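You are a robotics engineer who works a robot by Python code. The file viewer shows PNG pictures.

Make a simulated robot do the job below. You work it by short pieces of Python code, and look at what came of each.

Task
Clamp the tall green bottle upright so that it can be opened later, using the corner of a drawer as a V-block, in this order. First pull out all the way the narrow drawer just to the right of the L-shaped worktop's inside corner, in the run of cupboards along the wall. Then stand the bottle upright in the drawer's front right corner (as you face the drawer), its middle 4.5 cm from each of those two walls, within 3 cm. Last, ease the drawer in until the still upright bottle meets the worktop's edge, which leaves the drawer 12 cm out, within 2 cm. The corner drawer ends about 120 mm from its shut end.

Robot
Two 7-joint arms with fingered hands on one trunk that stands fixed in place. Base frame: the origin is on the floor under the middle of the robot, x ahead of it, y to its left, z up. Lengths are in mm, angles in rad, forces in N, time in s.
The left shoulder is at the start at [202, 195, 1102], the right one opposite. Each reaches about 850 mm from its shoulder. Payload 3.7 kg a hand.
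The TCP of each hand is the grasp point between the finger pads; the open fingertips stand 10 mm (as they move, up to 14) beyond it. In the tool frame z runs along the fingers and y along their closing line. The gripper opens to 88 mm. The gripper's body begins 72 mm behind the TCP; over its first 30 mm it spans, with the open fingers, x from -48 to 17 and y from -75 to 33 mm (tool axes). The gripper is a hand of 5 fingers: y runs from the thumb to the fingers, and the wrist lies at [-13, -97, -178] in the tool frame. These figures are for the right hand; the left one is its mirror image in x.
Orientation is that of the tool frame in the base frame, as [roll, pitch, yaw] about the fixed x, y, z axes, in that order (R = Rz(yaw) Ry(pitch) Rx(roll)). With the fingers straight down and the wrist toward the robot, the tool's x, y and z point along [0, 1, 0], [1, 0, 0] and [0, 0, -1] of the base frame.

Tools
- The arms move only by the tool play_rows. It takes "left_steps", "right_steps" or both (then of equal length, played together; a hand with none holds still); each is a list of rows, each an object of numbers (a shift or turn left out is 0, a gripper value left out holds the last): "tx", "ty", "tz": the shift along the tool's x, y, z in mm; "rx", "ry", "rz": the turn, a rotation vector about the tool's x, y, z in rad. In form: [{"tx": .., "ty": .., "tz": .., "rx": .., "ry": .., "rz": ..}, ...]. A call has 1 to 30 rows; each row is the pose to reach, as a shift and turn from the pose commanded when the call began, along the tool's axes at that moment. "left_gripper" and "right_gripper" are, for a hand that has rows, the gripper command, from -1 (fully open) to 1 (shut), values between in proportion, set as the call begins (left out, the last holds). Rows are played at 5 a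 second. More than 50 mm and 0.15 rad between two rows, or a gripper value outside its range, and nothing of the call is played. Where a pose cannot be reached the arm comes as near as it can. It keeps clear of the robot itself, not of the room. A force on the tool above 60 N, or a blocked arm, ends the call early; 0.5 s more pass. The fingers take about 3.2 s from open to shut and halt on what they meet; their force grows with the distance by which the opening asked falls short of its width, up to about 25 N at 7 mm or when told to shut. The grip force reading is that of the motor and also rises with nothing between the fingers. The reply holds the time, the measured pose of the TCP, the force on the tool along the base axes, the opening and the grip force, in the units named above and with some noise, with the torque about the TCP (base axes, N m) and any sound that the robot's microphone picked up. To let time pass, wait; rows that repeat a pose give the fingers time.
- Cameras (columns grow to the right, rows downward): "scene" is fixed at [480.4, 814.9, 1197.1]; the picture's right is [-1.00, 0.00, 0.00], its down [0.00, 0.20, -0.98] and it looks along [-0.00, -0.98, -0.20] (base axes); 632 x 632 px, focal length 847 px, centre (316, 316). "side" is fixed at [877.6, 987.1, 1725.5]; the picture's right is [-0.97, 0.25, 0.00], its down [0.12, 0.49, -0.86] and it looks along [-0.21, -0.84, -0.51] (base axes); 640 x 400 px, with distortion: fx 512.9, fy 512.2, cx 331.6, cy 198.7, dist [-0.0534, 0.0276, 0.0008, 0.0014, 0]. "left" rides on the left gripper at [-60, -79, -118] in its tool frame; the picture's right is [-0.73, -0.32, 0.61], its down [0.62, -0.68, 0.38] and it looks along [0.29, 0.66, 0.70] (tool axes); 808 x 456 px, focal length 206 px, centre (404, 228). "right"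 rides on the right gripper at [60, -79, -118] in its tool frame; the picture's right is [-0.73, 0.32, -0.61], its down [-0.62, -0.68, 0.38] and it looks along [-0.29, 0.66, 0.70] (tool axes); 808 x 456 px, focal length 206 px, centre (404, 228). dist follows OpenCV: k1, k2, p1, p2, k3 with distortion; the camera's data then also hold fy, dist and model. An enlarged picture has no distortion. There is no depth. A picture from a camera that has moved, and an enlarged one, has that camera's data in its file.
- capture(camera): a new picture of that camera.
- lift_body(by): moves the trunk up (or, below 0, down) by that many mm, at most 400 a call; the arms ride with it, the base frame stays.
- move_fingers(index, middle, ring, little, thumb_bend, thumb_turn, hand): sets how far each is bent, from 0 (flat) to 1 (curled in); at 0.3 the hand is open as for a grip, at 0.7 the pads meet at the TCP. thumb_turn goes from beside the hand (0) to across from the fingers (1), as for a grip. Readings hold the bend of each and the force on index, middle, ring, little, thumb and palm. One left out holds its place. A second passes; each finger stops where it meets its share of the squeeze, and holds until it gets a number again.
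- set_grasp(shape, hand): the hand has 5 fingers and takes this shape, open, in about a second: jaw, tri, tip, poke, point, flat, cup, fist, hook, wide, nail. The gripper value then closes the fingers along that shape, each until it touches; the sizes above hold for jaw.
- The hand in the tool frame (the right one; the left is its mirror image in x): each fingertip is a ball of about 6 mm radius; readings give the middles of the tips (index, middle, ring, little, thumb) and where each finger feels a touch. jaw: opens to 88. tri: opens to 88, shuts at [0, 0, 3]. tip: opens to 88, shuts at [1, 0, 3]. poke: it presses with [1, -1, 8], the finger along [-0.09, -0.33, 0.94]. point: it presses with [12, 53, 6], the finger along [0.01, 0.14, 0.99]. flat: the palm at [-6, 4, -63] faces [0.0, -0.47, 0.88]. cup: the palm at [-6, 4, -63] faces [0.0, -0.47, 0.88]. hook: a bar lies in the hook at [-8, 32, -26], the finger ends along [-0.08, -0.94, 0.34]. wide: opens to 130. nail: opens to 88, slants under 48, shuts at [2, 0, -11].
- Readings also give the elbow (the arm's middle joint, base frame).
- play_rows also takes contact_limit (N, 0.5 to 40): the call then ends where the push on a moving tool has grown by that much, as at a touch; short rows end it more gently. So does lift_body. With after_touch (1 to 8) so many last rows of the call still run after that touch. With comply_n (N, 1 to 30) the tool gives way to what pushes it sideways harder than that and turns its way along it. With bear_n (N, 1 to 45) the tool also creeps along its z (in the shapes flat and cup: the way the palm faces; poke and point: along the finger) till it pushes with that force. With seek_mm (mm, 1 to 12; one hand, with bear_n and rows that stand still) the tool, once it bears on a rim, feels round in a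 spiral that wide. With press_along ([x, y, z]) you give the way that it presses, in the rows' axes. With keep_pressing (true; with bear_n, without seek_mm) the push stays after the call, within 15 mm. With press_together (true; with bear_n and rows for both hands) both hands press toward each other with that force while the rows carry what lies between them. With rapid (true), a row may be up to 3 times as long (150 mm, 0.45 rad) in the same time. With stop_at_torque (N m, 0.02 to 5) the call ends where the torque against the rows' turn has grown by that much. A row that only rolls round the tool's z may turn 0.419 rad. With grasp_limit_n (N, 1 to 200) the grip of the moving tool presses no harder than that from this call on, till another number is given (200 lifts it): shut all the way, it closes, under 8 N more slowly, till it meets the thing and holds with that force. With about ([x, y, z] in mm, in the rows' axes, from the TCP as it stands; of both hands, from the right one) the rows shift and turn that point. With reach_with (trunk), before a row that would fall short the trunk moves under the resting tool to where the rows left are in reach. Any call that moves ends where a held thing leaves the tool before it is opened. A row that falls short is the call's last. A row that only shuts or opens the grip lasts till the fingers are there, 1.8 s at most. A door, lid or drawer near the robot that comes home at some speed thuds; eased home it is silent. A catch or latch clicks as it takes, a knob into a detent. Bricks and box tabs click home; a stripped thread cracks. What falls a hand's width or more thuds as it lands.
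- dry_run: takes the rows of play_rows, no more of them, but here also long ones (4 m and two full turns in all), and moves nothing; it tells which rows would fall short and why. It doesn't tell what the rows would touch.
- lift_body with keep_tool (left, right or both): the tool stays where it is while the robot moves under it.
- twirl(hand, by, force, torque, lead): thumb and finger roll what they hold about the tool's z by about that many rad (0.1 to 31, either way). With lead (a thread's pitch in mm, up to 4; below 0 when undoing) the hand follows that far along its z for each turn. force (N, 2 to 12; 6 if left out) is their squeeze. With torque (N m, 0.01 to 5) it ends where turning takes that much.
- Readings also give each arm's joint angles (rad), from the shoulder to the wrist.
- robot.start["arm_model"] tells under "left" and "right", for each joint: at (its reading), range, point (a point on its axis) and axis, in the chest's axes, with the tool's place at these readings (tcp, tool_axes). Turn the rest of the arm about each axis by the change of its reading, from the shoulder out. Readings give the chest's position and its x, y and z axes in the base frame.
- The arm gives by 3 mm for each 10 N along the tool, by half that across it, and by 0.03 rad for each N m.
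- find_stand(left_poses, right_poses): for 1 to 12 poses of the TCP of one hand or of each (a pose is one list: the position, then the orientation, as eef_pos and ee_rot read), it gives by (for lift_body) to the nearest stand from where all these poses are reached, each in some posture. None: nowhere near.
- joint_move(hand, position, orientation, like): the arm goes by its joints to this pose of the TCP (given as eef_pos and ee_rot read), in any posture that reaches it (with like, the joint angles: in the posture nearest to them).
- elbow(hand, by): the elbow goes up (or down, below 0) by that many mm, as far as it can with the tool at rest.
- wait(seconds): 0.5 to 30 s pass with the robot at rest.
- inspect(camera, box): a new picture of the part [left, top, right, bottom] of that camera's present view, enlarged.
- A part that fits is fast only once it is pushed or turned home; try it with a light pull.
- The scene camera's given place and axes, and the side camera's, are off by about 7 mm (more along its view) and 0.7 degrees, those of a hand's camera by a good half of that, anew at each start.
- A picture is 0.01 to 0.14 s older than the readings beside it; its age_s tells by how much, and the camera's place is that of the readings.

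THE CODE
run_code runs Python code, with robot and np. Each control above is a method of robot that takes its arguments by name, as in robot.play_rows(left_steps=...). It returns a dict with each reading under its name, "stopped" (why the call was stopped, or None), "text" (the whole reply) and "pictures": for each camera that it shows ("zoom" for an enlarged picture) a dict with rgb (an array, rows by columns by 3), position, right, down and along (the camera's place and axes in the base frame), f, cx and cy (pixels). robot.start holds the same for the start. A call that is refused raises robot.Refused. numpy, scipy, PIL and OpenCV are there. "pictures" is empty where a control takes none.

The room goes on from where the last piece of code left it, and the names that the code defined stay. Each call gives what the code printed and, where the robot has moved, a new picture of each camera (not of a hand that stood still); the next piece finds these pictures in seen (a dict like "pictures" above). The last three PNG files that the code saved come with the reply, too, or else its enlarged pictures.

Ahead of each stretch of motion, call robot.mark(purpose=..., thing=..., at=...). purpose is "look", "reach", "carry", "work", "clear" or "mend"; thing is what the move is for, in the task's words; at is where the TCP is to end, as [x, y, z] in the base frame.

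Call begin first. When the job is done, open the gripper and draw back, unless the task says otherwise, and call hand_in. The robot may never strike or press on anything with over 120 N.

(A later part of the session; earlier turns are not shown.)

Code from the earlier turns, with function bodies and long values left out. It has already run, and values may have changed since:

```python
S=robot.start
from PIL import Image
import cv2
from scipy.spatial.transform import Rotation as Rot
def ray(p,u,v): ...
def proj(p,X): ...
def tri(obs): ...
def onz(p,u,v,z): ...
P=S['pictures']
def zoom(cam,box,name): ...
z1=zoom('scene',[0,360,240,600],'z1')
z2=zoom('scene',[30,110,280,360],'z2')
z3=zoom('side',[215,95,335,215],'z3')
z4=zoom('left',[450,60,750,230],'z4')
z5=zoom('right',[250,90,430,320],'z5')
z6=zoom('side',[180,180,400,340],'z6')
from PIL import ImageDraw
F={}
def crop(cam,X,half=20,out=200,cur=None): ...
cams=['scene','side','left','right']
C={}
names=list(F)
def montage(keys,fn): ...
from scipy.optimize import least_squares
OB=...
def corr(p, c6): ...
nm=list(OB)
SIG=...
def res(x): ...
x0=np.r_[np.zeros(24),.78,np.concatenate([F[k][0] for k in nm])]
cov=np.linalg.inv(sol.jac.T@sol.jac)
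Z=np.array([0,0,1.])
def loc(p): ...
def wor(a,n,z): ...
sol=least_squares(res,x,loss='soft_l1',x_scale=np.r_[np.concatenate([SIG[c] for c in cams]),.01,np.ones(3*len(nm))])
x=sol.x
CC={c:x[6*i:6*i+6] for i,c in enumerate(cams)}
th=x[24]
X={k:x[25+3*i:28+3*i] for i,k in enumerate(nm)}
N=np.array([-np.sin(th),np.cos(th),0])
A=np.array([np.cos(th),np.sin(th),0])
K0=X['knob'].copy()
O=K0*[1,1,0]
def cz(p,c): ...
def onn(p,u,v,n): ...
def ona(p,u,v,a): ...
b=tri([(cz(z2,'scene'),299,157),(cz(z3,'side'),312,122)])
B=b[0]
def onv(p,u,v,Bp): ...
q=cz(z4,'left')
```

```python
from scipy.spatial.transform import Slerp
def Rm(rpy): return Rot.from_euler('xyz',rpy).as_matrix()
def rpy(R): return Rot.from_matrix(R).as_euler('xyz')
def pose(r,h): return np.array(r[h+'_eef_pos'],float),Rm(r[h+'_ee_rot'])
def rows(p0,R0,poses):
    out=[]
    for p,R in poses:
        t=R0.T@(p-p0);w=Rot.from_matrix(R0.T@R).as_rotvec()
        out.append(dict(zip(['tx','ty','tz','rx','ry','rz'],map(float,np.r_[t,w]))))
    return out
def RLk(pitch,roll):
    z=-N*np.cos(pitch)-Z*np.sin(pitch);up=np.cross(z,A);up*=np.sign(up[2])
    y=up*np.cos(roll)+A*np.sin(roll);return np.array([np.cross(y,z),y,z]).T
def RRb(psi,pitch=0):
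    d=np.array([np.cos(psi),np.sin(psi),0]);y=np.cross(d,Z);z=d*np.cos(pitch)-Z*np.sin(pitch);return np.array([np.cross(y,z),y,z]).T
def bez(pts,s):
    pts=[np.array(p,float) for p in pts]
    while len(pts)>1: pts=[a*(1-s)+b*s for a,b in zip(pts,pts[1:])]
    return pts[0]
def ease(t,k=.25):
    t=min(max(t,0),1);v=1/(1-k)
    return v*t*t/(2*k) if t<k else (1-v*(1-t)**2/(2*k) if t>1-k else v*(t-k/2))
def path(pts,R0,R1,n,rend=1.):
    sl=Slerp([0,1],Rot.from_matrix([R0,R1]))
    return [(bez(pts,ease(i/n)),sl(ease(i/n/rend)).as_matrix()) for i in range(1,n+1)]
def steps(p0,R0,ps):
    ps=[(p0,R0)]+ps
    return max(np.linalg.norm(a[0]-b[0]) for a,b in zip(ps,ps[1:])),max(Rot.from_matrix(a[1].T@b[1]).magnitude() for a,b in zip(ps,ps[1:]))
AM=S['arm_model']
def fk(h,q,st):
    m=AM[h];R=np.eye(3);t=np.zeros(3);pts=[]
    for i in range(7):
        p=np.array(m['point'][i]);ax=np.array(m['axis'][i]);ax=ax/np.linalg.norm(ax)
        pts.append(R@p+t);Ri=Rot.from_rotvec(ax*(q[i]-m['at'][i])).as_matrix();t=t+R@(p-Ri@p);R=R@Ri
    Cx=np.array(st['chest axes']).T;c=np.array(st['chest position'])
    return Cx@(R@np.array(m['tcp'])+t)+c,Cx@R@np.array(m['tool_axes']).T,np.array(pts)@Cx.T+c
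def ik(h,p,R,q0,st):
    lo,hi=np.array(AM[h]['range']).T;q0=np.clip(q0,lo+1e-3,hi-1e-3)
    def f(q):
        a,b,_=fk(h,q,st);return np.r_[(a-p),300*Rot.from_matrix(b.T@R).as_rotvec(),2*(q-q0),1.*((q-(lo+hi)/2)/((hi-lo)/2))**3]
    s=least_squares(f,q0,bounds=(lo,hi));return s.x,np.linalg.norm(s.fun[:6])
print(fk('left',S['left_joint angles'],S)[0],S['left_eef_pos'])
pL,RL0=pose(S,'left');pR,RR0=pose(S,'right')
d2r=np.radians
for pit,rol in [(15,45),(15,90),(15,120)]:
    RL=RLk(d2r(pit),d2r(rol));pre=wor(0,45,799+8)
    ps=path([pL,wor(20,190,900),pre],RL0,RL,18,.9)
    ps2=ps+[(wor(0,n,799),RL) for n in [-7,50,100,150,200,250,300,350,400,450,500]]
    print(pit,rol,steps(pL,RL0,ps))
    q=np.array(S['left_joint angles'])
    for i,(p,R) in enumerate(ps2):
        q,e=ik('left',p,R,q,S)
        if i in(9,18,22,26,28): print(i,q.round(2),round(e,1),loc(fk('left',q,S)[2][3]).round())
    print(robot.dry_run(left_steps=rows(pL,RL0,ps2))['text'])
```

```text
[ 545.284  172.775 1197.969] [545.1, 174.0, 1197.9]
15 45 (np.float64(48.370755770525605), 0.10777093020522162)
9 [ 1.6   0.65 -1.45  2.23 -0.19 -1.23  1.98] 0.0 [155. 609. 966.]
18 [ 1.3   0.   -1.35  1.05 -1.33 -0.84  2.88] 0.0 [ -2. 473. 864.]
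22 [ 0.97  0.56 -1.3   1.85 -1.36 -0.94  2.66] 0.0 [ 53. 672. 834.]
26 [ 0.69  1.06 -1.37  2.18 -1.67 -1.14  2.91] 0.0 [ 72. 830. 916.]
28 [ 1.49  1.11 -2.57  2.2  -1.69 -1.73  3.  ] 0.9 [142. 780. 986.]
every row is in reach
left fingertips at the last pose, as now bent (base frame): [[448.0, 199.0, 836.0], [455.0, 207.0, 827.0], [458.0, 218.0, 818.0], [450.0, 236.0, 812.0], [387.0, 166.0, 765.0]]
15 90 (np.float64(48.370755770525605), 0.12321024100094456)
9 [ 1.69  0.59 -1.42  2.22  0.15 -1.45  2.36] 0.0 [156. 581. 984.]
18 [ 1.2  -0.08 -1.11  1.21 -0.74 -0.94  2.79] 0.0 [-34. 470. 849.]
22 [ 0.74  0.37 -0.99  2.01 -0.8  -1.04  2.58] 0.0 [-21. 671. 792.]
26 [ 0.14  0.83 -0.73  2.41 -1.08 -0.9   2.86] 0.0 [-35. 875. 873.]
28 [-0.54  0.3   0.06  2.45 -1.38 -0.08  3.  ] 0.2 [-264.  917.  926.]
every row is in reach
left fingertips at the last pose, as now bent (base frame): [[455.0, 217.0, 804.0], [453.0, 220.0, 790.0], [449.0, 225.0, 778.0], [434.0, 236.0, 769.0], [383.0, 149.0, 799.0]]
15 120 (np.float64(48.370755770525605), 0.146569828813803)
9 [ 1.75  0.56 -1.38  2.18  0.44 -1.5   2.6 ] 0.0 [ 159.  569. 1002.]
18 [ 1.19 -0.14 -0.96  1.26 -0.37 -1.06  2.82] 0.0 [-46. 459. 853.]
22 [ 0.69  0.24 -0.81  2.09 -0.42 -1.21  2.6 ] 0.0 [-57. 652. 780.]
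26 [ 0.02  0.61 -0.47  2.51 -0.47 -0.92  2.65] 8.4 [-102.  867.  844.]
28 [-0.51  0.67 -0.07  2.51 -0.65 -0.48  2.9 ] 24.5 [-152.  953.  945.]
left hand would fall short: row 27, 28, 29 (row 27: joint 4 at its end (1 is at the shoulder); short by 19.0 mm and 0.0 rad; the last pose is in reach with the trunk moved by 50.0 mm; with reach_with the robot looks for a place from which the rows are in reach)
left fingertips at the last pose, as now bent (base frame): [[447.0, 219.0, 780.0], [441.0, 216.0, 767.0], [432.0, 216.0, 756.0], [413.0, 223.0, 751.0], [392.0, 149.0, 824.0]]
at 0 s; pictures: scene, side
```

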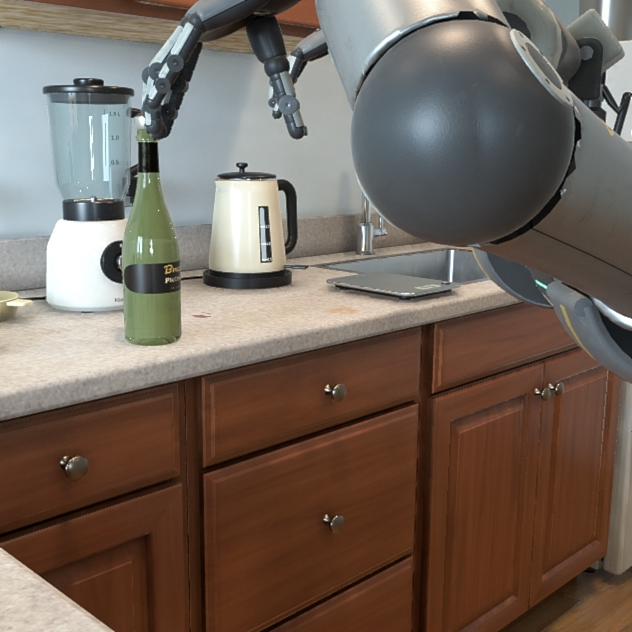

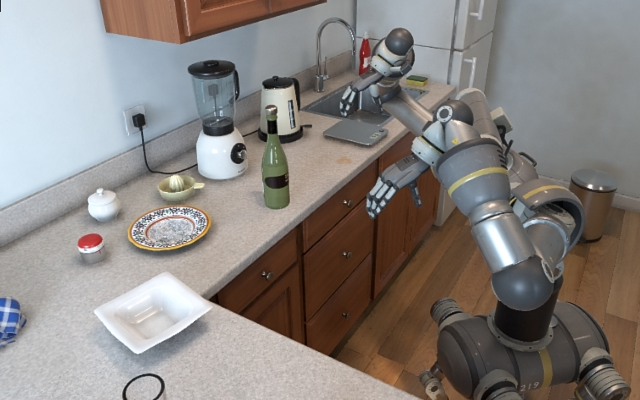

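```python
Bn=np.array([710.4,-374.7,1178.])
for ps0,ps1,pull in [(45,110,400),(45,120,450),(45,100,330),(30,125,400)]:
    Rg=RRb(d2r(ps0));Rp=RRb(d2r(ps1))
    T=wor(-105,pull-86,1015)
    ps=path([pR,Bn-150*Rg[:,2],Bn],RR0,Rg,8,.8)+[(Bn+30*Z,Rg)]+path([Bn+30*Z,T+180*Z],Rg,Rp,6)+[(T+90*Z,Rp),(T,Rp),(T-80*Rp[:,2],Rp)]
    q=np.array(S['right_joint angles'])
    print(ps0,ps1,pull,T)
    for i,(p,R) in enumerate(ps):
        q,e=ik('right',p,R,q,S)
        if i in(3,7,11,14,16,17): print(i,q.round(2),round(e,1),loc(fk('right',q,S)[2][3]).round())
    print(robot.dry_run(right_steps=rows(pR,RR0,ps))['text'])
```

```text
45 110 400 [ 474.308  -20.807 1015.   ]
3 [ 2.28  1.78 -1.21  2.02 -1.36  0.79 -2.02] 0.0 [-688.  179. 1105.]
7 [ 2.25  1.58 -1.51  2.   -2.51  0.34 -0.58] 0.0 [-638.  127. 1107.]
11 [ 2.2   1.6  -1.34  2.32 -1.51  0.24 -1.41] 0.1 [-644.  132. 1110.]
14 [ 2.18  1.24 -1.29  2.51 -1.4   0.18 -1.45] 0.0 [-544.   71. 1119.]
16 [ 1.15  1.18 -0.94  2.49 -1.17  0.13 -2.39] 0.1 [-562.  100.  989.]
17 [ 0.6   1.12 -0.22  2.35 -0.8   0.52 -2.72] 0.1 [-605.  145.  953.]
right hand would fall short: row 16, 17 (row 16: joint 4 at its end (1 is at the shoulder); short by 79.0 mm and 0.0 rad; another posture of the arm reaches the last pose; with reach_with the robot looks for a place from which the rows are in reach)
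right fingertips at the last pose, as now bent (base frame): [[548.0, -78.0, 1021.0], [548.0, -76.0, 1007.0], [549.0, -79.0, 993.0], [553.0, -95.0, 980.0], [455.0, -112.0, 1016.0]]
45 120 450 [ 438.973   14.569 1015.   ]
3 [ 2.28  1.78 -1.21  2.02 -1.36  0.79 -2.02] 0.0 [-688.  179. 1105.]
7 [ 2.25  1.58 -1.51  2.   -2.51  0.34 -0.58] 0.0 [-638.  127. 1107.]
11 [ 2.22  1.59 -1.35  2.34 -1.25  0.24 -1.66] 0.1 [-643.  132. 1110.]
14 [ 2.22  1.12 -1.34  2.51 -1.13  0.15 -1.71] 0.2 [-504.   59. 1127.]
16 [ 1.33  1.08 -1.14  2.49 -1.08  0.17 -2.49] 0.1 [-523.   86.  983.]
17 [ 0.95  1.14 -0.63  2.34 -0.68  0.51 -2.83] 0.0 [-571.  114.  968.]
right hand would fall short: row 16, 17 (row 16: joint 4 at its end (1 is at the shoulder); short by 87.0 mm and 0.0 rad; another posture of the arm reaches the last pose; with reach_with the robot looks for a place from which the rows are in reach)
right fingertips at the last pose, as now bent (base frame): [[521.0, -29.0, 1021.0], [521.0, -27.0, 1007.0], [523.0, -30.0, 993.0], [529.0, -45.0, 980.0], [436.0, -79.0, 1016.0]]
45 100 330 [ 523.777  -70.333 1015.   ]
3 [ 2.28  1.78 -1.21  2.02 -1.36  0.79 -2.02] 0.0 [-688.  179. 1105.]
7 [ 2.25  1.58 -1.51  2.   -2.51  0.34 -0.58] 0.0 [-638.  127. 1107.]
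11 [ 2.19  1.59 -1.34  2.26 -1.67  0.25 -1.28] 0.1 [-642.  130. 1110.]
14 [ 2.12  1.36 -1.26  2.44 -1.34  0.21 -1.55] 0.0 [-579.   87. 1112.]
16 [ 1.75  1.36 -1.57  2.42 -1.94 -0.18 -1.52] 0.1 [-582.   91. 1066.]
17 [ 1.83  1.53 -1.64  2.28 -2.73 -0.41 -0.7 ] 0.1 [-627.  119. 1087.]
every row is in reach
right fingertips at the last pose, as now bent (base frame): [[586.0, -139.0, 1021.0], [587.0, -138.0, 1007.0], [587.0, -141.0, 993.0], [588.0, -157.0, 980.0], [489.0, -157.0, 1016.0]]
30 125 400 [ 474.308  -20.807 1015.   ]
3 [ 2.32  1.83 -1.22  2.22 -1.75  0.81 -1.6 ] 0.0 [-696.  191. 1100.]
7 [ 2.24  1.53 -1.49  2.13 -2.84  0.75 -0.26] 0.0 [-627.  118. 1109.]
11 [ 2.2   1.6  -1.33  2.32 -1.51  0.24 -1.41] 0.2 [-644.  132. 1110.]
14 [ 1.85  1.1  -0.97  2.33 -0.64  0.46 -2.27] 0.0 [-503.   59. 1074.]
16 [ 1.18  1.06 -0.87  2.32 -0.7   0.49 -2.81] 0.0 [-532.   97.  966.]
17 [ 1.07  1.09 -0.65  2.12 -0.55  0.76 -2.92] 0.0 [-550.  104.  967.]
every row is in reach
right fingertips at the last pose, as now bent (base frame): [[560.0, -57.0, 1021.0], [560.0, -56.0, 1007.0], [562.0, -58.0, 993.0], [569.0, -72.0, 980.0], [479.0, -114.0, 1016.0]]
at 0 s; pictures: scene, side
```

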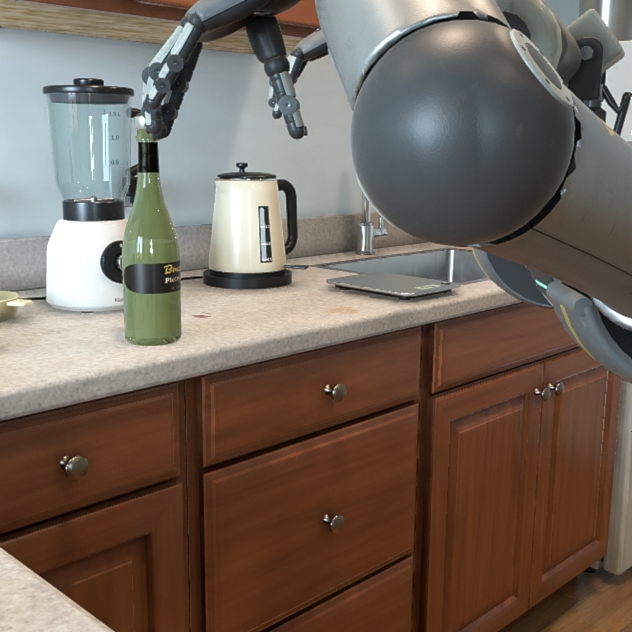

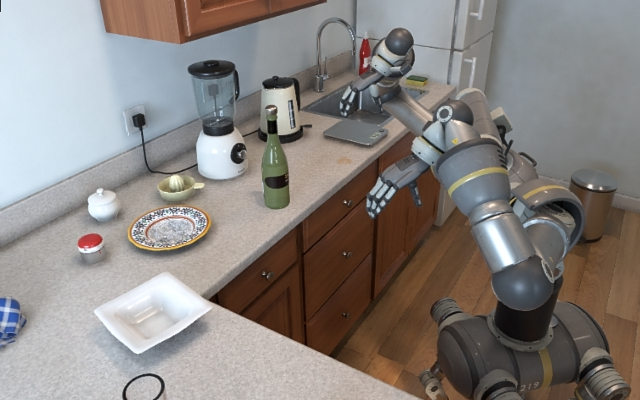

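```python
CMD={'left':(pL.copy(),RL0.copy()),'right':(pR.copy(),RR0.copy())}
LAST=[S]
def show(r,h):
    p,R=pose(r,h)
    print('t',r['time'],'stopped',r['stopped'],'| loc',loc(p).round(1),'pos',p,'rot err',np.degrees(Rot.from_matrix(R@CMD[h][1].T).as_rotvec()).round(2))
    f=np.array(r[h+'_ft_force']);print(' F(a,n,z)',np.array([f@A,f@N,f[2]]).round(1),'T',r[h+'_wrist_torque'],'open',r[h+'_opening'],'grip',r[h+'_finger_force'],r[h+'_finger forces'])
    print(' tips',r[h+'_fingertips'],'\n q',r[h+'_joint angles'],'elbow',loc(r[h+'_elbow']).round(),'chest',r['chest position'])
    for l in r['text'].split('\n'):
        if not l.startswith(('left_','right_','time','chest','trunk')) or 'touch' in l: print(' >',l)
def go(h,ps,grip=None,**kw):
    a={h+'_steps':rows(*CMD[h],ps)}
    if grip is not None:a[h+'_gripper']=grip
    r=robot.play_rows(**a,**kw);LAST.append(r)
    CMD[h]=(ps[-1][0].copy(),ps[-1][1].copy()) if not r['stopped'] else pose(r,h)
    show(r,h);return r
RL=RLk(d2r(15),d2r(90));pre=wor(0,38,807)
ps=path([pL,wor(10,190,880),pre],RL0,RL,19,.9)
print(steps(pL,RL0,ps))
robot.mark(purpose='reach',thing='knob of the narrow corner drawer',at=wor(0,-6,801).tolist())
r=go('left',ps,grip=-0.3)
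```

```text
(np.float64(47.128461759161056), 0.11672549147457914)
t 4.1 stopped None | loc [  3.3  38.7 808.8] pos [ 745.5 -139.   808.8] rot err [0.19 0.05 0.1 ]
 F(a,n,z) [0.2 0.1 0. ] T [0.01, -0.02, 0.0] open 58.9 grip 0.1 [0.0, 0.1, 0.0, 0.0, 0.0, 0.0]
 tips [[-4.9, 35.3, 2.9], [9.0, 34.6, 3.5], [22.8, 34.8, -0.1], [36.2, 37.5, -10.9], [0.4, -34.5, 3.0]] 
 q [1.253, 0.089, -1.278, 1.454, -0.618, -1.114, 2.833] elbow [ 13. 498. 856.] chest [184.6, -2.0, 1111.4]
 > left joints allow a turn about the tool's z of: [6.283, -2.094]
at 4 s; pictures: scene, left, side
```

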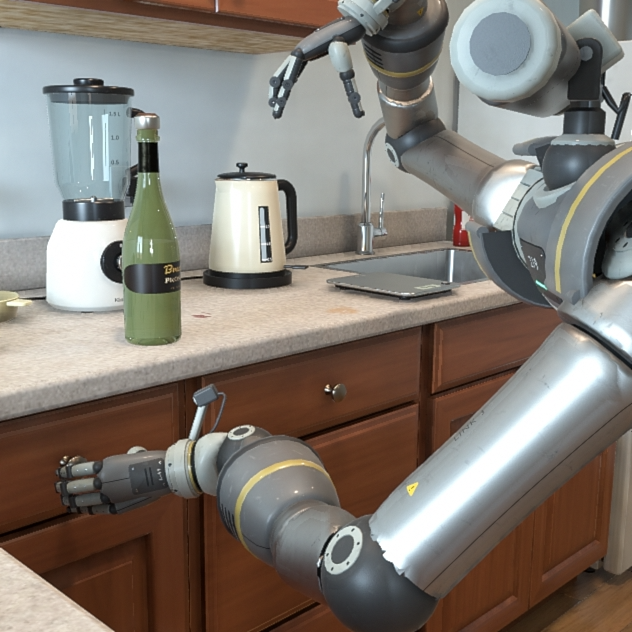

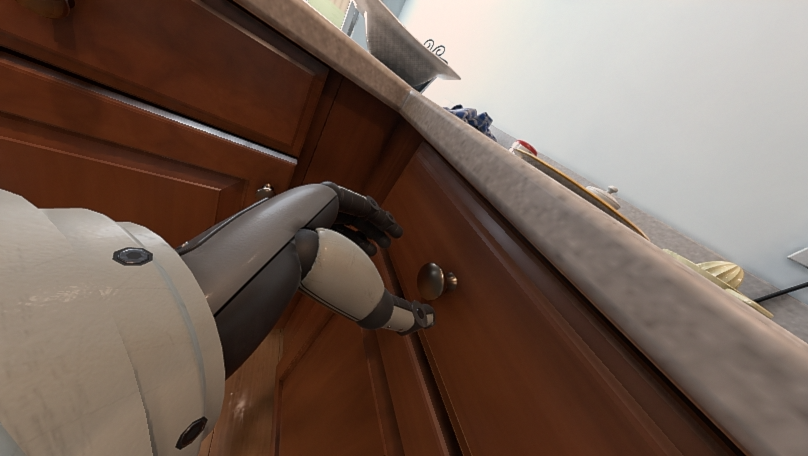

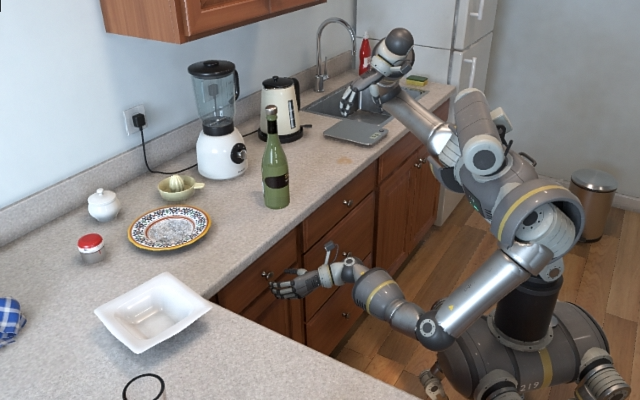

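```python
def tips(r,h):
    p,R=pose(r,h);return p+np.array(r[h+'_fingertips'])@R.T
def over(z,c,pts,name,col=(0,255,0)):
    im=Image.fromarray(z['rgb']);d=ImageDraw.Draw(im)
    for u,v in proj(cz(z,c),np.array(pts)): d.ellipse([u-1.2,v-1.2,u+1.2,v+1.2],fill=col)
    im.save(name+'.png')
def zat(cam,X,hw):
    p=seen[cam] if cam in seen else robot.capture(camera=cam)['pictures'][cam]
    u,v=proj(p,X);H,W=p['rgb'].shape[:2];hh=hw*H/W
    l=min(max(u-hw,0),W-2*hw);t=min(max(v-hh,0),H-2*hh)
    return robot.inspect(camera=cam,box=[int(l),int(t),int(l+2*hw),int(t+2*hh)])['pictures']['zoom']
ring=[wor(15.5*np.cos(t),0,798.8+15.5*np.sin(t)) for t in np.linspace(0,6.28,24)]
pts=ring+[K0,wor(0,-23,798.8)]+list(tips(r,'left'))
zl=zat('left',wor(0,15,800),130);over(zl,'left',pts,'a')
zs=zat('side',wor(0,30,800),54);over(zs,'side',pts,'b')
zr=zat('right',wor(0,30,800),68);over(zr,'right',pts,'c')
```

```text
at 4 s; pictures: a.png, b.png, c.png
```

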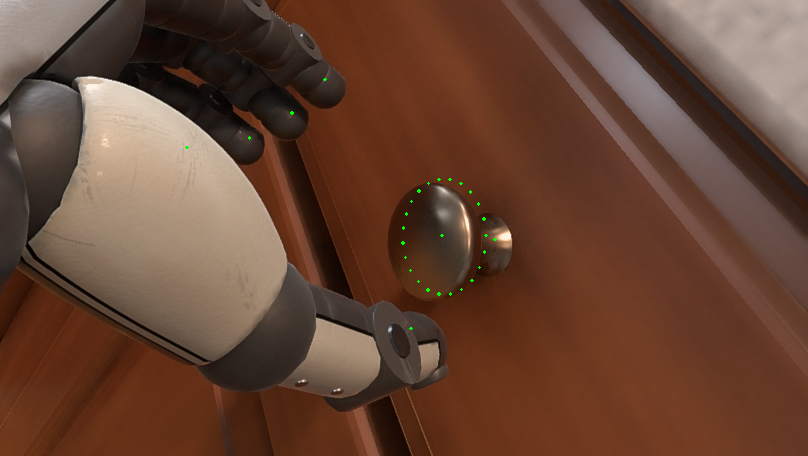

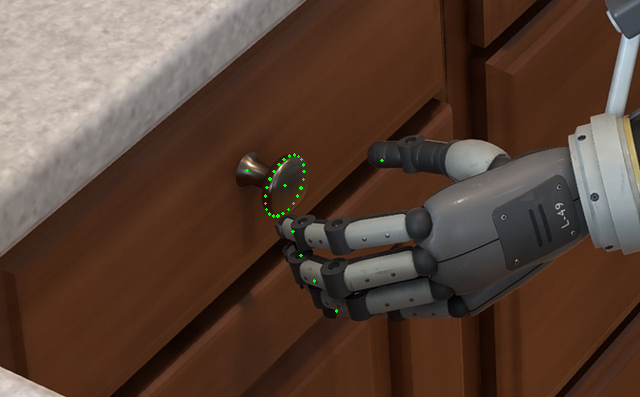

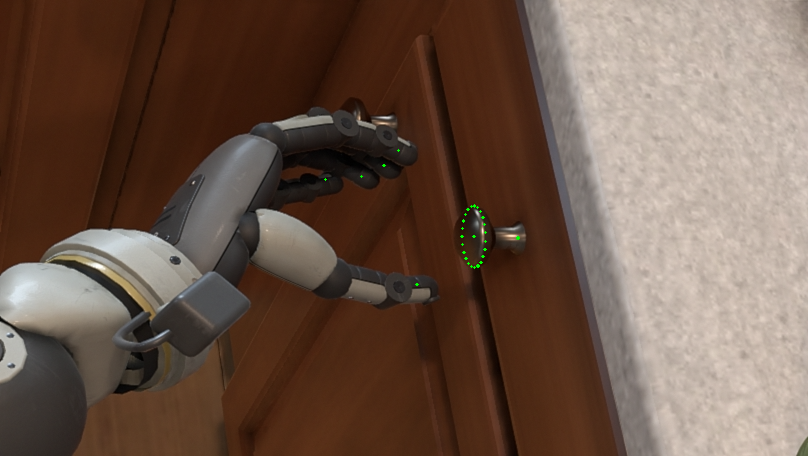

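```python
CMD['left']=pose(r,'left')
G=wor(0.5,-5.5,799.5)
r=go('left',path([CMD['left'][0],G],CMD['left'][1],RL,5))
r=go('left',[(G,RL)],grip=1)
zl=zat('left',wor(0,5,800),130)
zr=zat('right',wor(0,30,800),68)
```

```text
t 5.6 stopped None | loc [ -1.5  -6.7 800.4] pos [ 774.2 -174.6  800.4] rot err [-0.23 -0.01  0.12]
 F(a,n,z) [-0.4  0.8 -0.1] T [-0.04, -0.01, -0.02] open 58.9 grip 0.0 [0.0, 0.1, 0.0, 0.0, 0.0, 0.0]
 tips [[-4.9, 35.3, 2.9], [9.0, 34.6, 3.5], [22.8, 34.8, -0.1], [36.2, 37.5, -10.9], [0.4, -34.5, 3.0]] 
 q [1.326, -0.042, -1.309, 1.203, -0.621, -1.038, 2.932] elbow [ -8. 457. 874.] chest [184.1, -1.9, 1111.8]
 > left joints allow a turn about the tool's z of: [4.189, -2.094]
t 8.3 stopped None | loc [ -1.8  -7.9 801.9] pos [ 774.8 -175.6  801.9] rot err [-0.12 -0.36  0.55]
 F(a,n,z) [-1.6 -2.4  4.9] T [0.21, -0.08, 0.3] open 9.0 grip 24.9 [24.8, 9.4, 1.5, 0.1, 21.3, 0.0]
 tips [[-3.5, 8.1, 1.5], [10.3, 7.6, 2.4], [22.3, 3.8, -0.1], [35.8, 6.9, -10.3], [-3.0, -7.5, 0.6]] 
 q [1.326, -0.049, -1.307, 1.197, -0.628, -1.045, 2.93] elbow [ -5. 460. 874.] chest [184.3, 0.1, 1113.4]
 > left_touch: [[-1.3, 7.8, 6.2], [8.0, 7.3, 1.1], [20.3, 5.5, -4.6], -, [-1.0, -10.0, -10.0]]
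 > left joints allow a turn about the tool's z of: [4.189, -2.094]
at 8 s; pictures: scene, left, side, 054_zoom.png, 055_zoom.png
```

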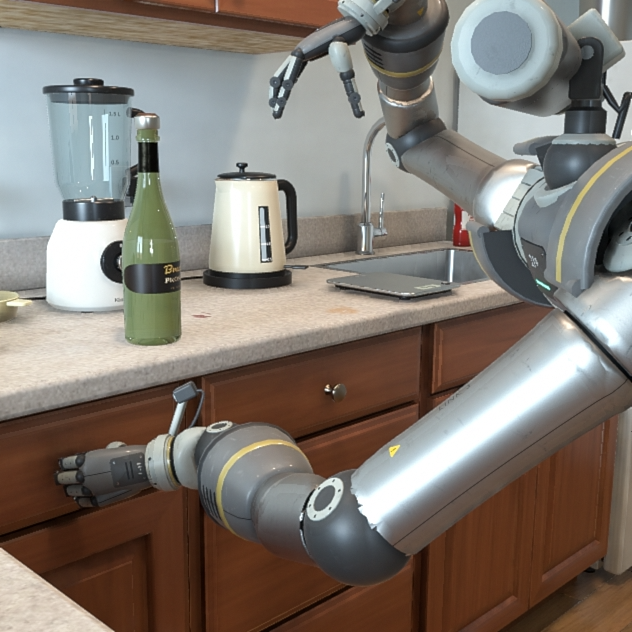

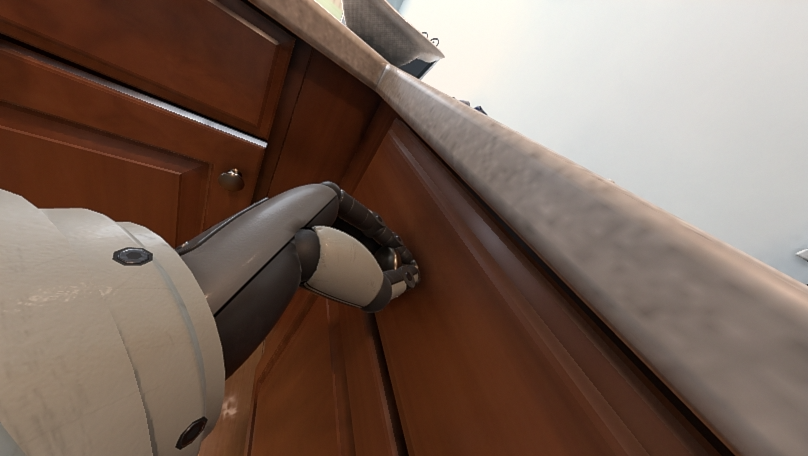

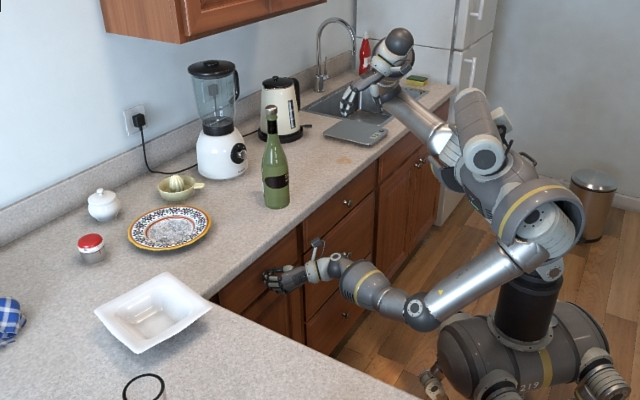

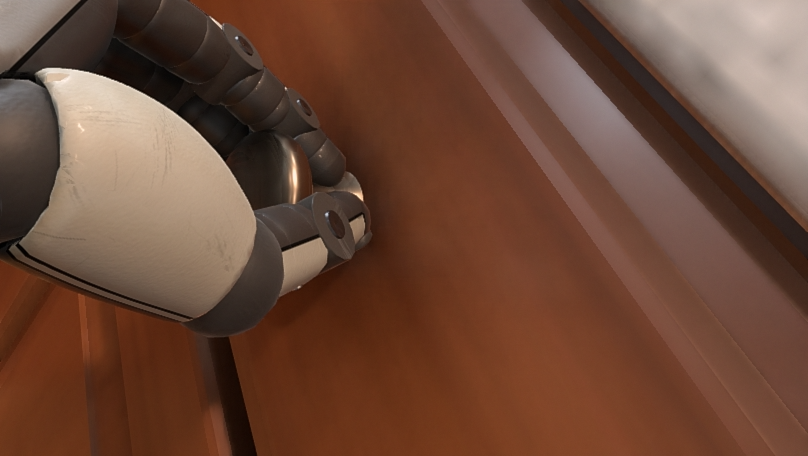

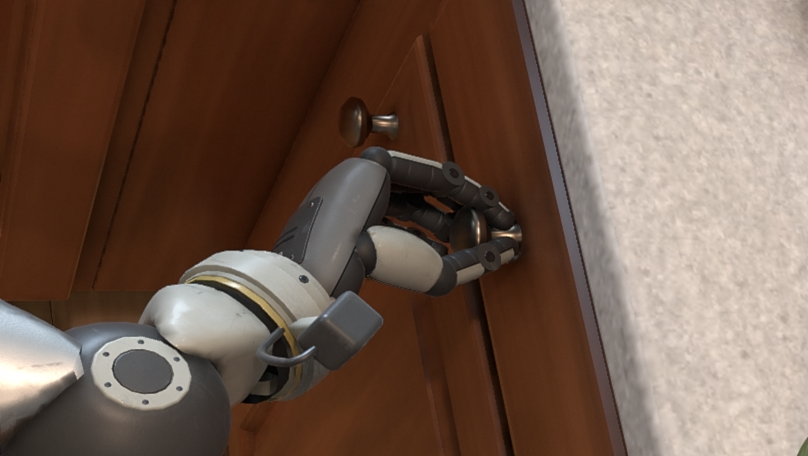

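```python
G0=pose(r,'left')[0]
robot.mark(purpose='work',thing='narrow corner drawer (pull out all the way)',at=(G0+400*N).tolist())
p0,R0=CMD['left']
r=go('left',path([p0,p0+220*N+1.5*Z],R0,R0,16),comply_n=8)
print('pulled',(pose(r,'left')[0]-G0)@N)
```

```text
t 11.8 stopped None | loc [ -2.6 212.2 799.3] pos [618.7 -20.5 799.3] rot err [-0.07 -0.33  1.06]
 F(a,n,z) [-2.5 -2.9  1.7] T [0.05, -0.06, 0.38] open 8.7 grip 24.6 [19.9, 8.3, 0.1, 0.0, 24.4, 0.0]
 tips [[-7.0, 6.9, 1.4], [9.1, 8.6, 3.5], [22.8, 2.6, 0.0], [35.8, 6.9, -10.3], [-4.8, -8.5, 0.3]] 
 q [0.977, 0.496, -1.286, 2.042, -0.764, -1.262, 2.81] elbow [ 45. 654. 829.] chest [184.7, -0.2, 1113.1]
 > left_touch: [[-5.8, 8.3, 8.0], [8.4, 10.2, -1.6], -, -, [-2.7, -10.0, -10.2]]
 > left joints allow a turn about the tool's z of: [5.585, -2.269]
pulled 220.05118302737458
at 12 s; pictures: scene, left, side
```

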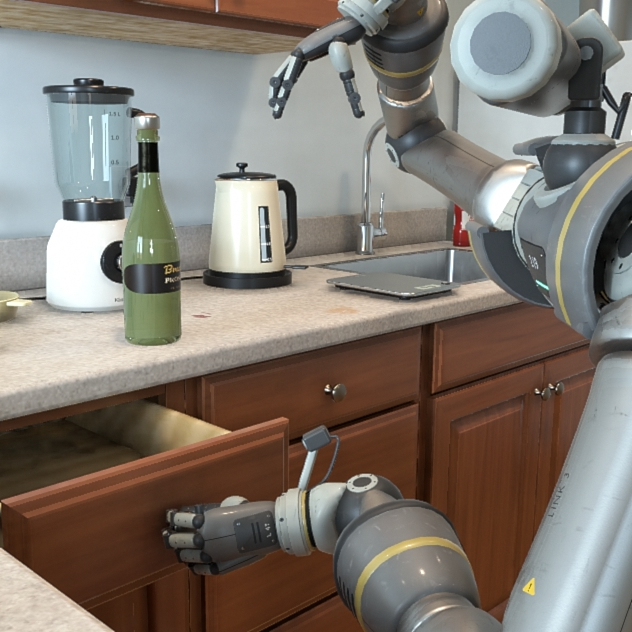

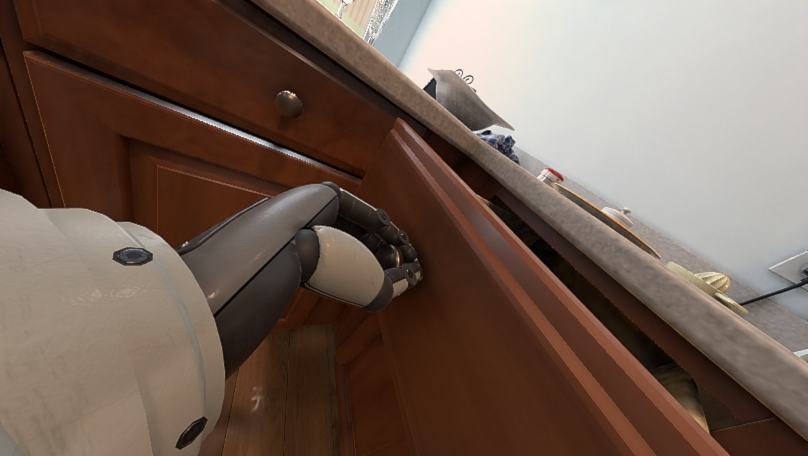

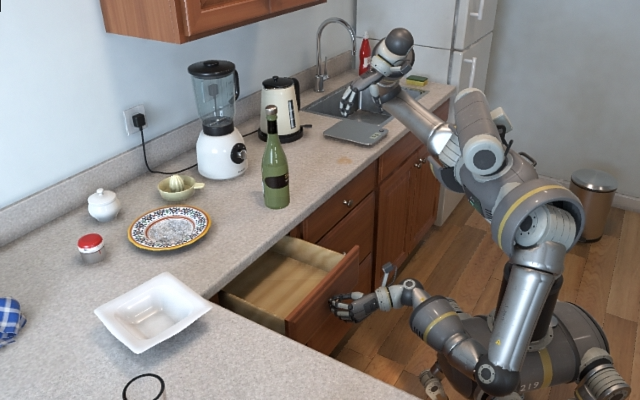

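```python
CMD['left']=pose(r,'left');p0,R0=CMD['left']
ps=[(p0+N*10*i,R0) for i in range(1,26)]
t=robot.dry_run(left_steps=rows(p0,R0,ps))['text'];print(t)
if t.startswith('every'):
    r=go('left',ps,contact_limit=12,comply_n=8)
    print('pulled',(pose(r,'left')[0]-G0)@N)
    zr=zat('right',wor(0,250,800),200)
```

```text
every row is in reach
left fingertips at the last pose, as now bent (base frame): [[451.0, 162.0, 807.0], [450.0, 165.0, 791.0], [441.0, 166.0, 778.0], [434.0, 177.0, 768.0], [439.0, 153.0, 805.0]]
t 19.8 stopped stopped in row 19 (left hand): the force on the tool changed by as much as was asked; the commanded pose now lies on the row's line, as far along as the tool got | loc [ -1.7 389.8 801.6] pos [493.8 105.8 801.6] rot err [0. 0. 0.]
 F(a,n,z) [-1.6 -2.3  1.2] T [0.05, -0.04, 0.33] open 8.4 grip 25.2 [21.2, 10.2, 0.5, 0.1, 22.2, 0.0]
 tips [[-6.7, 6.0, 1.7], [9.1, 8.6, 3.5], [22.2, 4.2, 0.1], [35.8, 6.9, -10.3], [-4.8, -8.5, 0.3]] 
 q [0.56, 0.948, -1.21, 2.402, -1.077, -1.225, 2.991] elbow [ 44. 829. 883.] chest [185.0, -0.8, 1111.3]
 > left_touch: [[-4.0, 7.8, 8.1], [7.8, 9.9, -2.4], [20.2, 7.3, -6.5], -, [-3.0, -9.9, -9.5]]
 > left joints allow a turn about the tool's z of: [3.665, -0.349]
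 > stopped in row 19 (left hand): the force on the tool changed by as much as was asked; the commanded pose now lies on the row's line, as far along as the tool got
pulled 397.67695090778597
at 20 s; pictures: scene, left, side, 061_zoom.png
```

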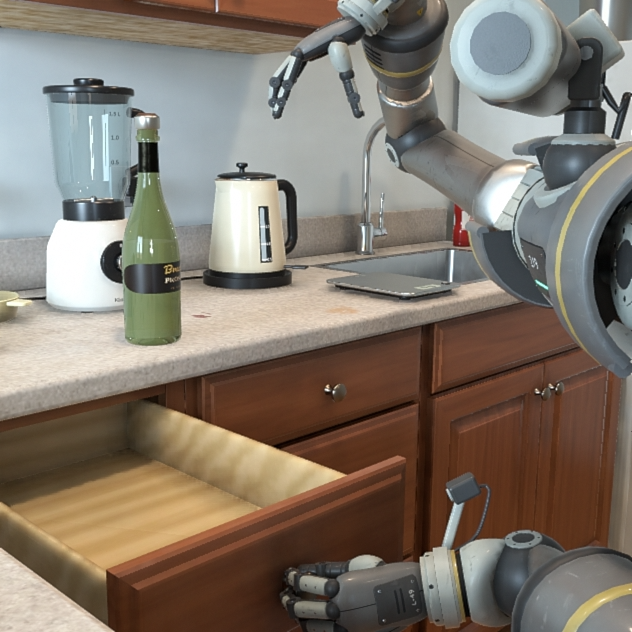

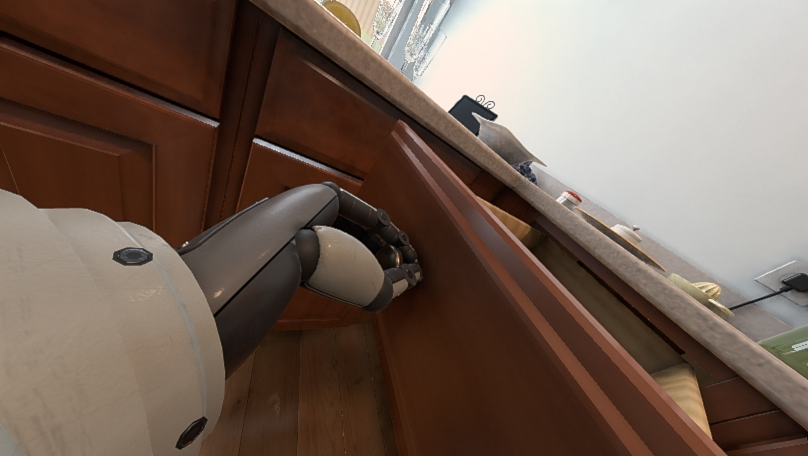

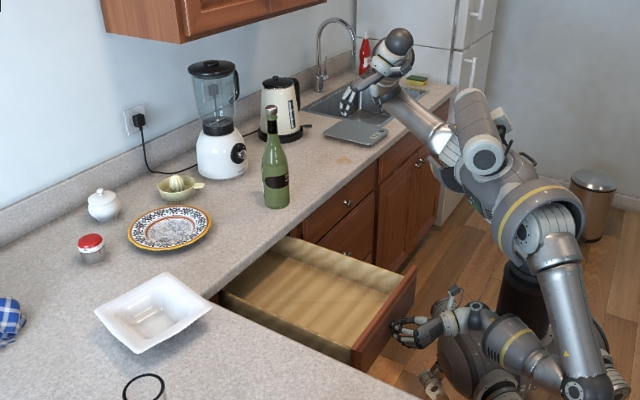

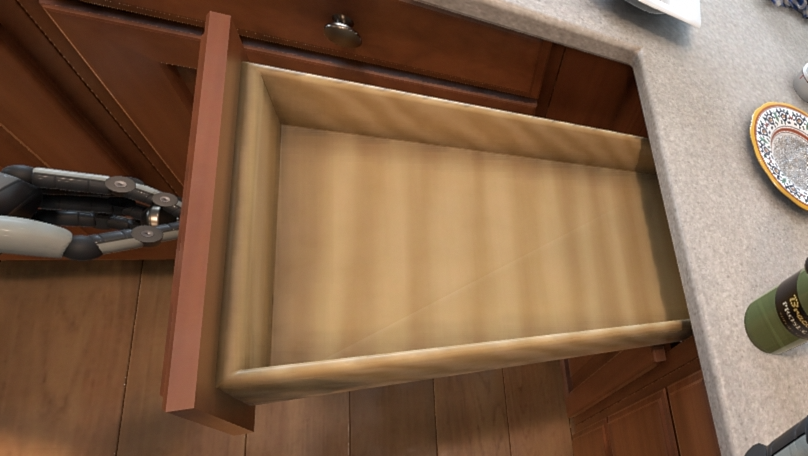

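```python
rL=r
zrD=zr
zsD=zoom('side',[270,225,430,325],'a')
zcD=zoom('scene',[90,330,420,620],'b')
zcN=zoom('scene',[95,100,201,206],'c')
```

```text
a (397, 640, 3) 2024.2 247.3 -104.2
b (632, 632, 3) 1621.9 432.8 26.8
c (632, 632, 3) 5049.4 1317.7 1287.8
at 20 s; pictures: a.png, b.png, c.png
```

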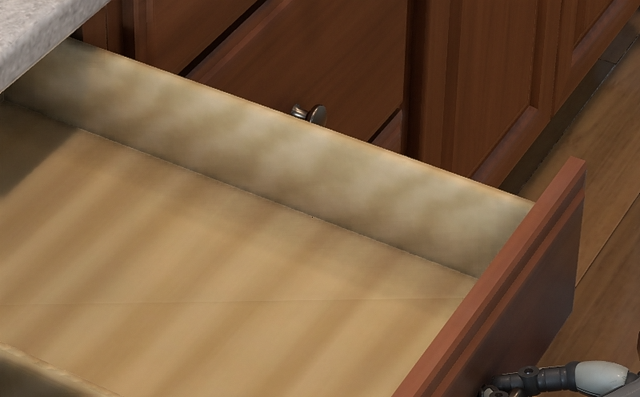

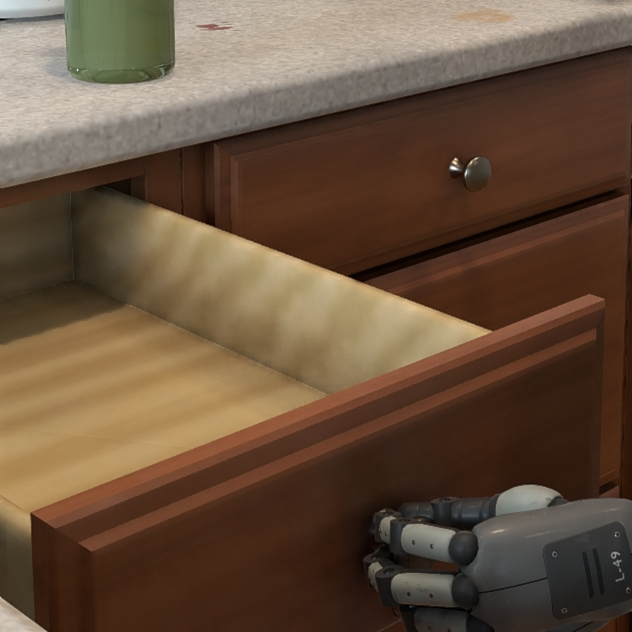

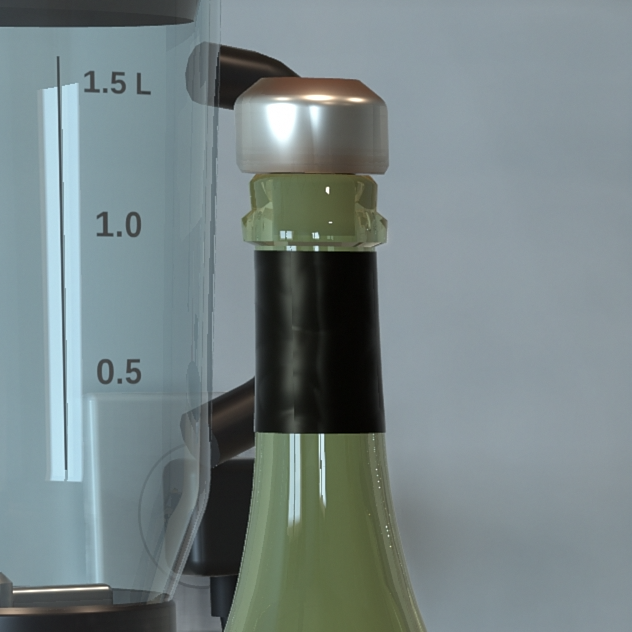

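```python
qr,qs,qc=cz(zrD,'right'),cz(zsD,'side'),cz(zcD,'scene')
def dl(q,uv,P1,P2):
    a,b=proj(q,wor(*P1)),proj(q,wor(*P2));d=(b-a)/np.linalg.norm(b-a);w=np.array(uv)-a;return d[0]*w[1]-d[1]*w[0]
def resb(x):
    aR,aL,nF,nB,zf,zt=x;r=[]
    r+=list(proj(qr,wor(aL,nF,zf))-(281,124))
    r+=list(proj(qc,wor(aR,nB,zf))-(74,280))
    r+=list(proj(qr,wor(aL,nF,zt))-(261,70))
    r+=list(proj(qr,wor(aR,nF,zt))-(238,371))
    r+=[dl(qr,(270,362),(aL,nF,zf),(aR,nF,zf)),dl(qr,(636,171),(aL,nF,zf),(aL,nB,zf))]
    for q,uv in [(qs,(80,128)),(qs,(475,277)),(qc,(325,392))]: r.append(dl(q,uv,(aR,nF,zf),(aR,nB,zf)))
    for q,uv in [(qr,(680,320)),(qs,(528,207)),(qs,(80,45))]: r.append(dl(q,uv,(aR,nF,zt),(aR,nB,zt)))
    return np.array(r)
s=least_squares(resb,[-135,135,345,-90,760,840]);print(s.x,s.fun.round(1))
aR,aL,nF,nB,zf,zt=s.x
t=tri([(qr,166,411),(qs,586,160),(qc,604,299)]);print('panel TR',loc(t[0]),t[1])
t=tri([(qr,194,408),(qs,571,156),(qc,589,294)]);print('panel TR back',loc(t[0]),t[1])
t=tri([(qr,230,15),(qc,32,513)]);print('panel TL back',loc(t[0]),t[1])
q=cz(zcN,'scene')
for (ul,ur,v) in [(262,360,78),(236,388,130),(250,376,178),(243,387,232),(255,377,252),(256,385,432),(247,397,520),(224,425,630)]:
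    l,r_=onv(q,ul,v,B),onv(q,ur,v,B);print(v,np.linalg.norm(l-r_).round(1),((l+r_)/2).round(1))
# bottle's foot: nearest point of the base
o=np.array(qc['position']);h=(B-o)*[1,1,0];h/=np.linalg.norm(h)
print('foot',onv(qc,120,83,B-35*h))
```

```text
[-146.705  146.678  346.364 -113.412  757.547  836.809] [ 0.4 -0.4  0.5 -1.1 -0.9  0.3  1.  -0.4 -0.8 -0.1 -0.1 -1.1  2.2 -0.4 -1.9  1.8]
panel TR [-177.582  369.972  867.3  ] [1.4, 1.0, 1.8]
panel TR back [-177.929  359.011  866.7  ] [1.1, 1.5, 2.1]
panel TL back [175.341 359.499 867.8  ] [1.2, 1.2]
78 22.1 [ 710.4 -374.7 1231.8]
130 34.3 [ 710.5 -374.7 1220.2]
178 28.5 [ 710.6 -374.7 1209.4]
232 32.6 [ 710.5 -374.7 1197.2]
252 27.6 [ 710.4 -374.7 1192.7]
432 29.4 [ 710.6 -374.7 1151.7]
520 34.3 [ 710.8 -374.6 1131.5]
630 46.2 [ 710.9 -374.6 1106. ]
foot [ 705.506 -340.014  913.849]
at 20 s; pictures: none, as the robot has not moved
```

```python
Bn=np.array([710.5,-374.7,1179.5])
psi0=d2r(50);Rg=RRb(psi0,d2r(10));dg=np.array([np.cos(psi0),np.sin(psi0),0])
CMD['right']=pose(rL,'right');p0,R0=CMD['right'];print(p0)
pre=Bn-55*dg+3*Z
ps=path([p0,Bn-160*dg+10*Z,pre],R0,Rg,18,.95)
print(steps(p0,R0,ps))
tp=np.array(rL['right_fingertips'])
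cl=[np.linalg.norm(((p+tp@R.T)-Bn)[:,:2],axis=1).min().round() for p,R in ps];print(cl)
t=robot.dry_run(right_steps=rows(p0,R0,ps+[(Bn,Rg)]))['text'];print(t)
if t.startswith('every') and min(cl)>45:
    robot.mark(purpose='reach',thing='tall green bottle',at=Bn.tolist())
    r=robot.set_grasp(shape='tri',hand='right')
    r=go('right',ps,grip=-0.5)
    show(r,'left')
```

```text
[ 477.9 -261.4 1226.4]
(np.float64(31.777853253121823), 0.11969384765788231)
[np.float64(196.0), np.float64(187.0), np.float64(172.0), np.float64(154.0), np.float64(135.0), np.float64(117.0), np.float64(103.0), np.float64(95.0), np.float64(91.0), np.float64(91.0), np.float64(91.0), np.float64(91.0), np.float64(89.0), np.float64(85.0), np.float64(80.0), np.float64(76.0), np.float64(72.0), np.float64(71.0)]
every row is in reach
right fingertips at the last pose, as now bent (base frame): [[750.0, -404.0, 1185.0], [750.0, -406.0, 1171.0], [746.0, -410.0, 1158.0], [733.0, -422.0, 1148.0], [673.0, -342.0, 1180.0]]
t 24.7 stopped None | loc [-243.3 -107.8 1182.4] pos [ 674.5 -417.  1182.4] rot err [-0.01  0.19  0.04]
 F(a,n,z) [-0.3 -0.3  1.1] T [0.02, 0.01, 0.01] open 66.1 grip 0.1 [0.1, 0.0, 0.0, 0.0, 0.1, 0.0]
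 tips [[7.2, 38.7, 3.5], [-6.3, 38.8, 3.4], [-20.5, -6.3, -46.5], [-29.6, -7.3, -51.6], [-0.6, -39.5, 3.0]] 
 q [2.058, 1.682, -1.21, 1.901, -1.499, 0.428, -1.639] elbow [-665.  153. 1113.] chest [185.2, 0.4, 1111.9]
 > left_touch: [[-4.2, 7.5, 7.1], [8.0, 11.0, -1.7], [19.1, 7.3, -5.7], -, [-2.3, -10.2, -10.3]]
 > right joints allow a turn about the tool's z of: [6.283, -0.175]
t 24.7 stopped None | loc [ -1.7 389.7 801.6] pos [493.9 105.8 801.6] rot err [-0.11 -0.05  0.18]
 F(a,n,z) [-2.8 -3.8  0.1] T [0.03, -0.07, 0.33] open 8.4 grip 24.5 [19.9, 10.2, 0.5, 0.1, 22.5, 0.0]
 tips [[-6.7, 6.0, 1.7], [9.1, 8.6, 3.5], [22.2, 4.2, 0.1], [35.8, 6.9, -10.3], [-4.8, -8.5, 0.3]] 
 q [0.613, 0.958, -1.267, 2.403, -1.073, -1.257, 3.007] elbow [ 53. 826. 888.] chest [185.2, 0.4, 1111.9]
 > left_touch: [[-4.2, 7.5, 7.1], [8.0, 11.0, -1.7], [19.1, 7.3, -5.7], -, [-2.3, -10.2, -10.3]]
 > right joints allow a turn about the tool's z of: [6.283, -0.175]
at 25 s; pictures: scene, right, side
```

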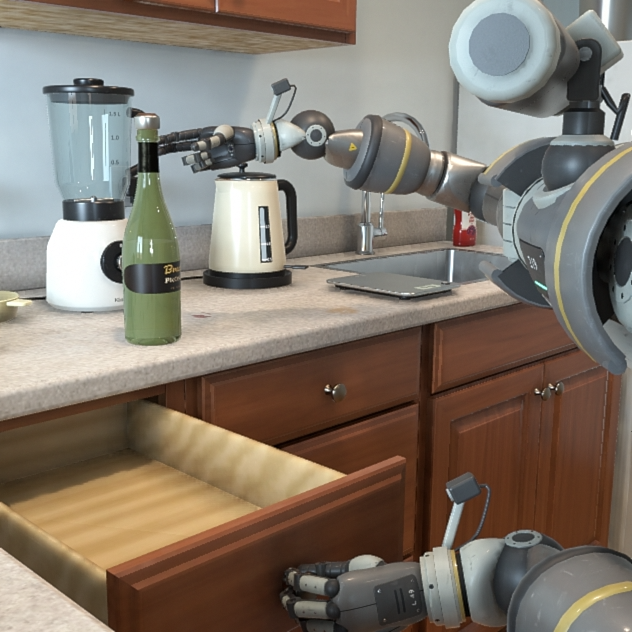

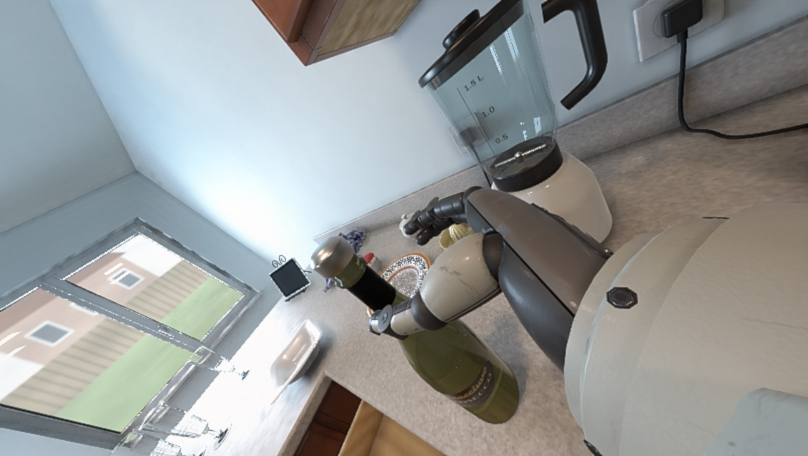

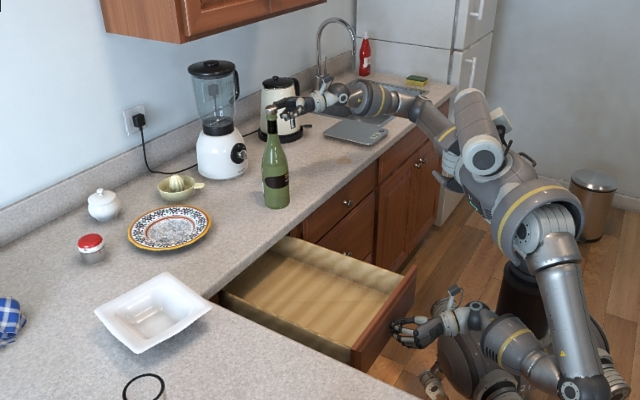

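```python
def circ(c,rad,z,n=24): return [np.array([c[0]+rad*np.cos(t),c[1]+rad*np.sin(t),z]) for t in np.linspace(0,2*np.pi,n,endpoint=False)]
pts=circ(Bn,11,1231.8)+circ(Bn,17.1,1211)+circ(Bn,13.8,1192.7)+circ(Bn,14.7,1151.7)+circ(Bn,39.8,919)+list(tips(r,'right'))
zr=zat('right',Bn-15*dg,130);over(zr,'right',pts,'a')
zs=zat('side',Bn,54);over(zs,'side',pts,'b')
zc=zat('scene',Bn-30*dg,54);over(zc,'scene',pts,'c')
```

```text
at 25 s; pictures: a.png, b.png, c.png
```

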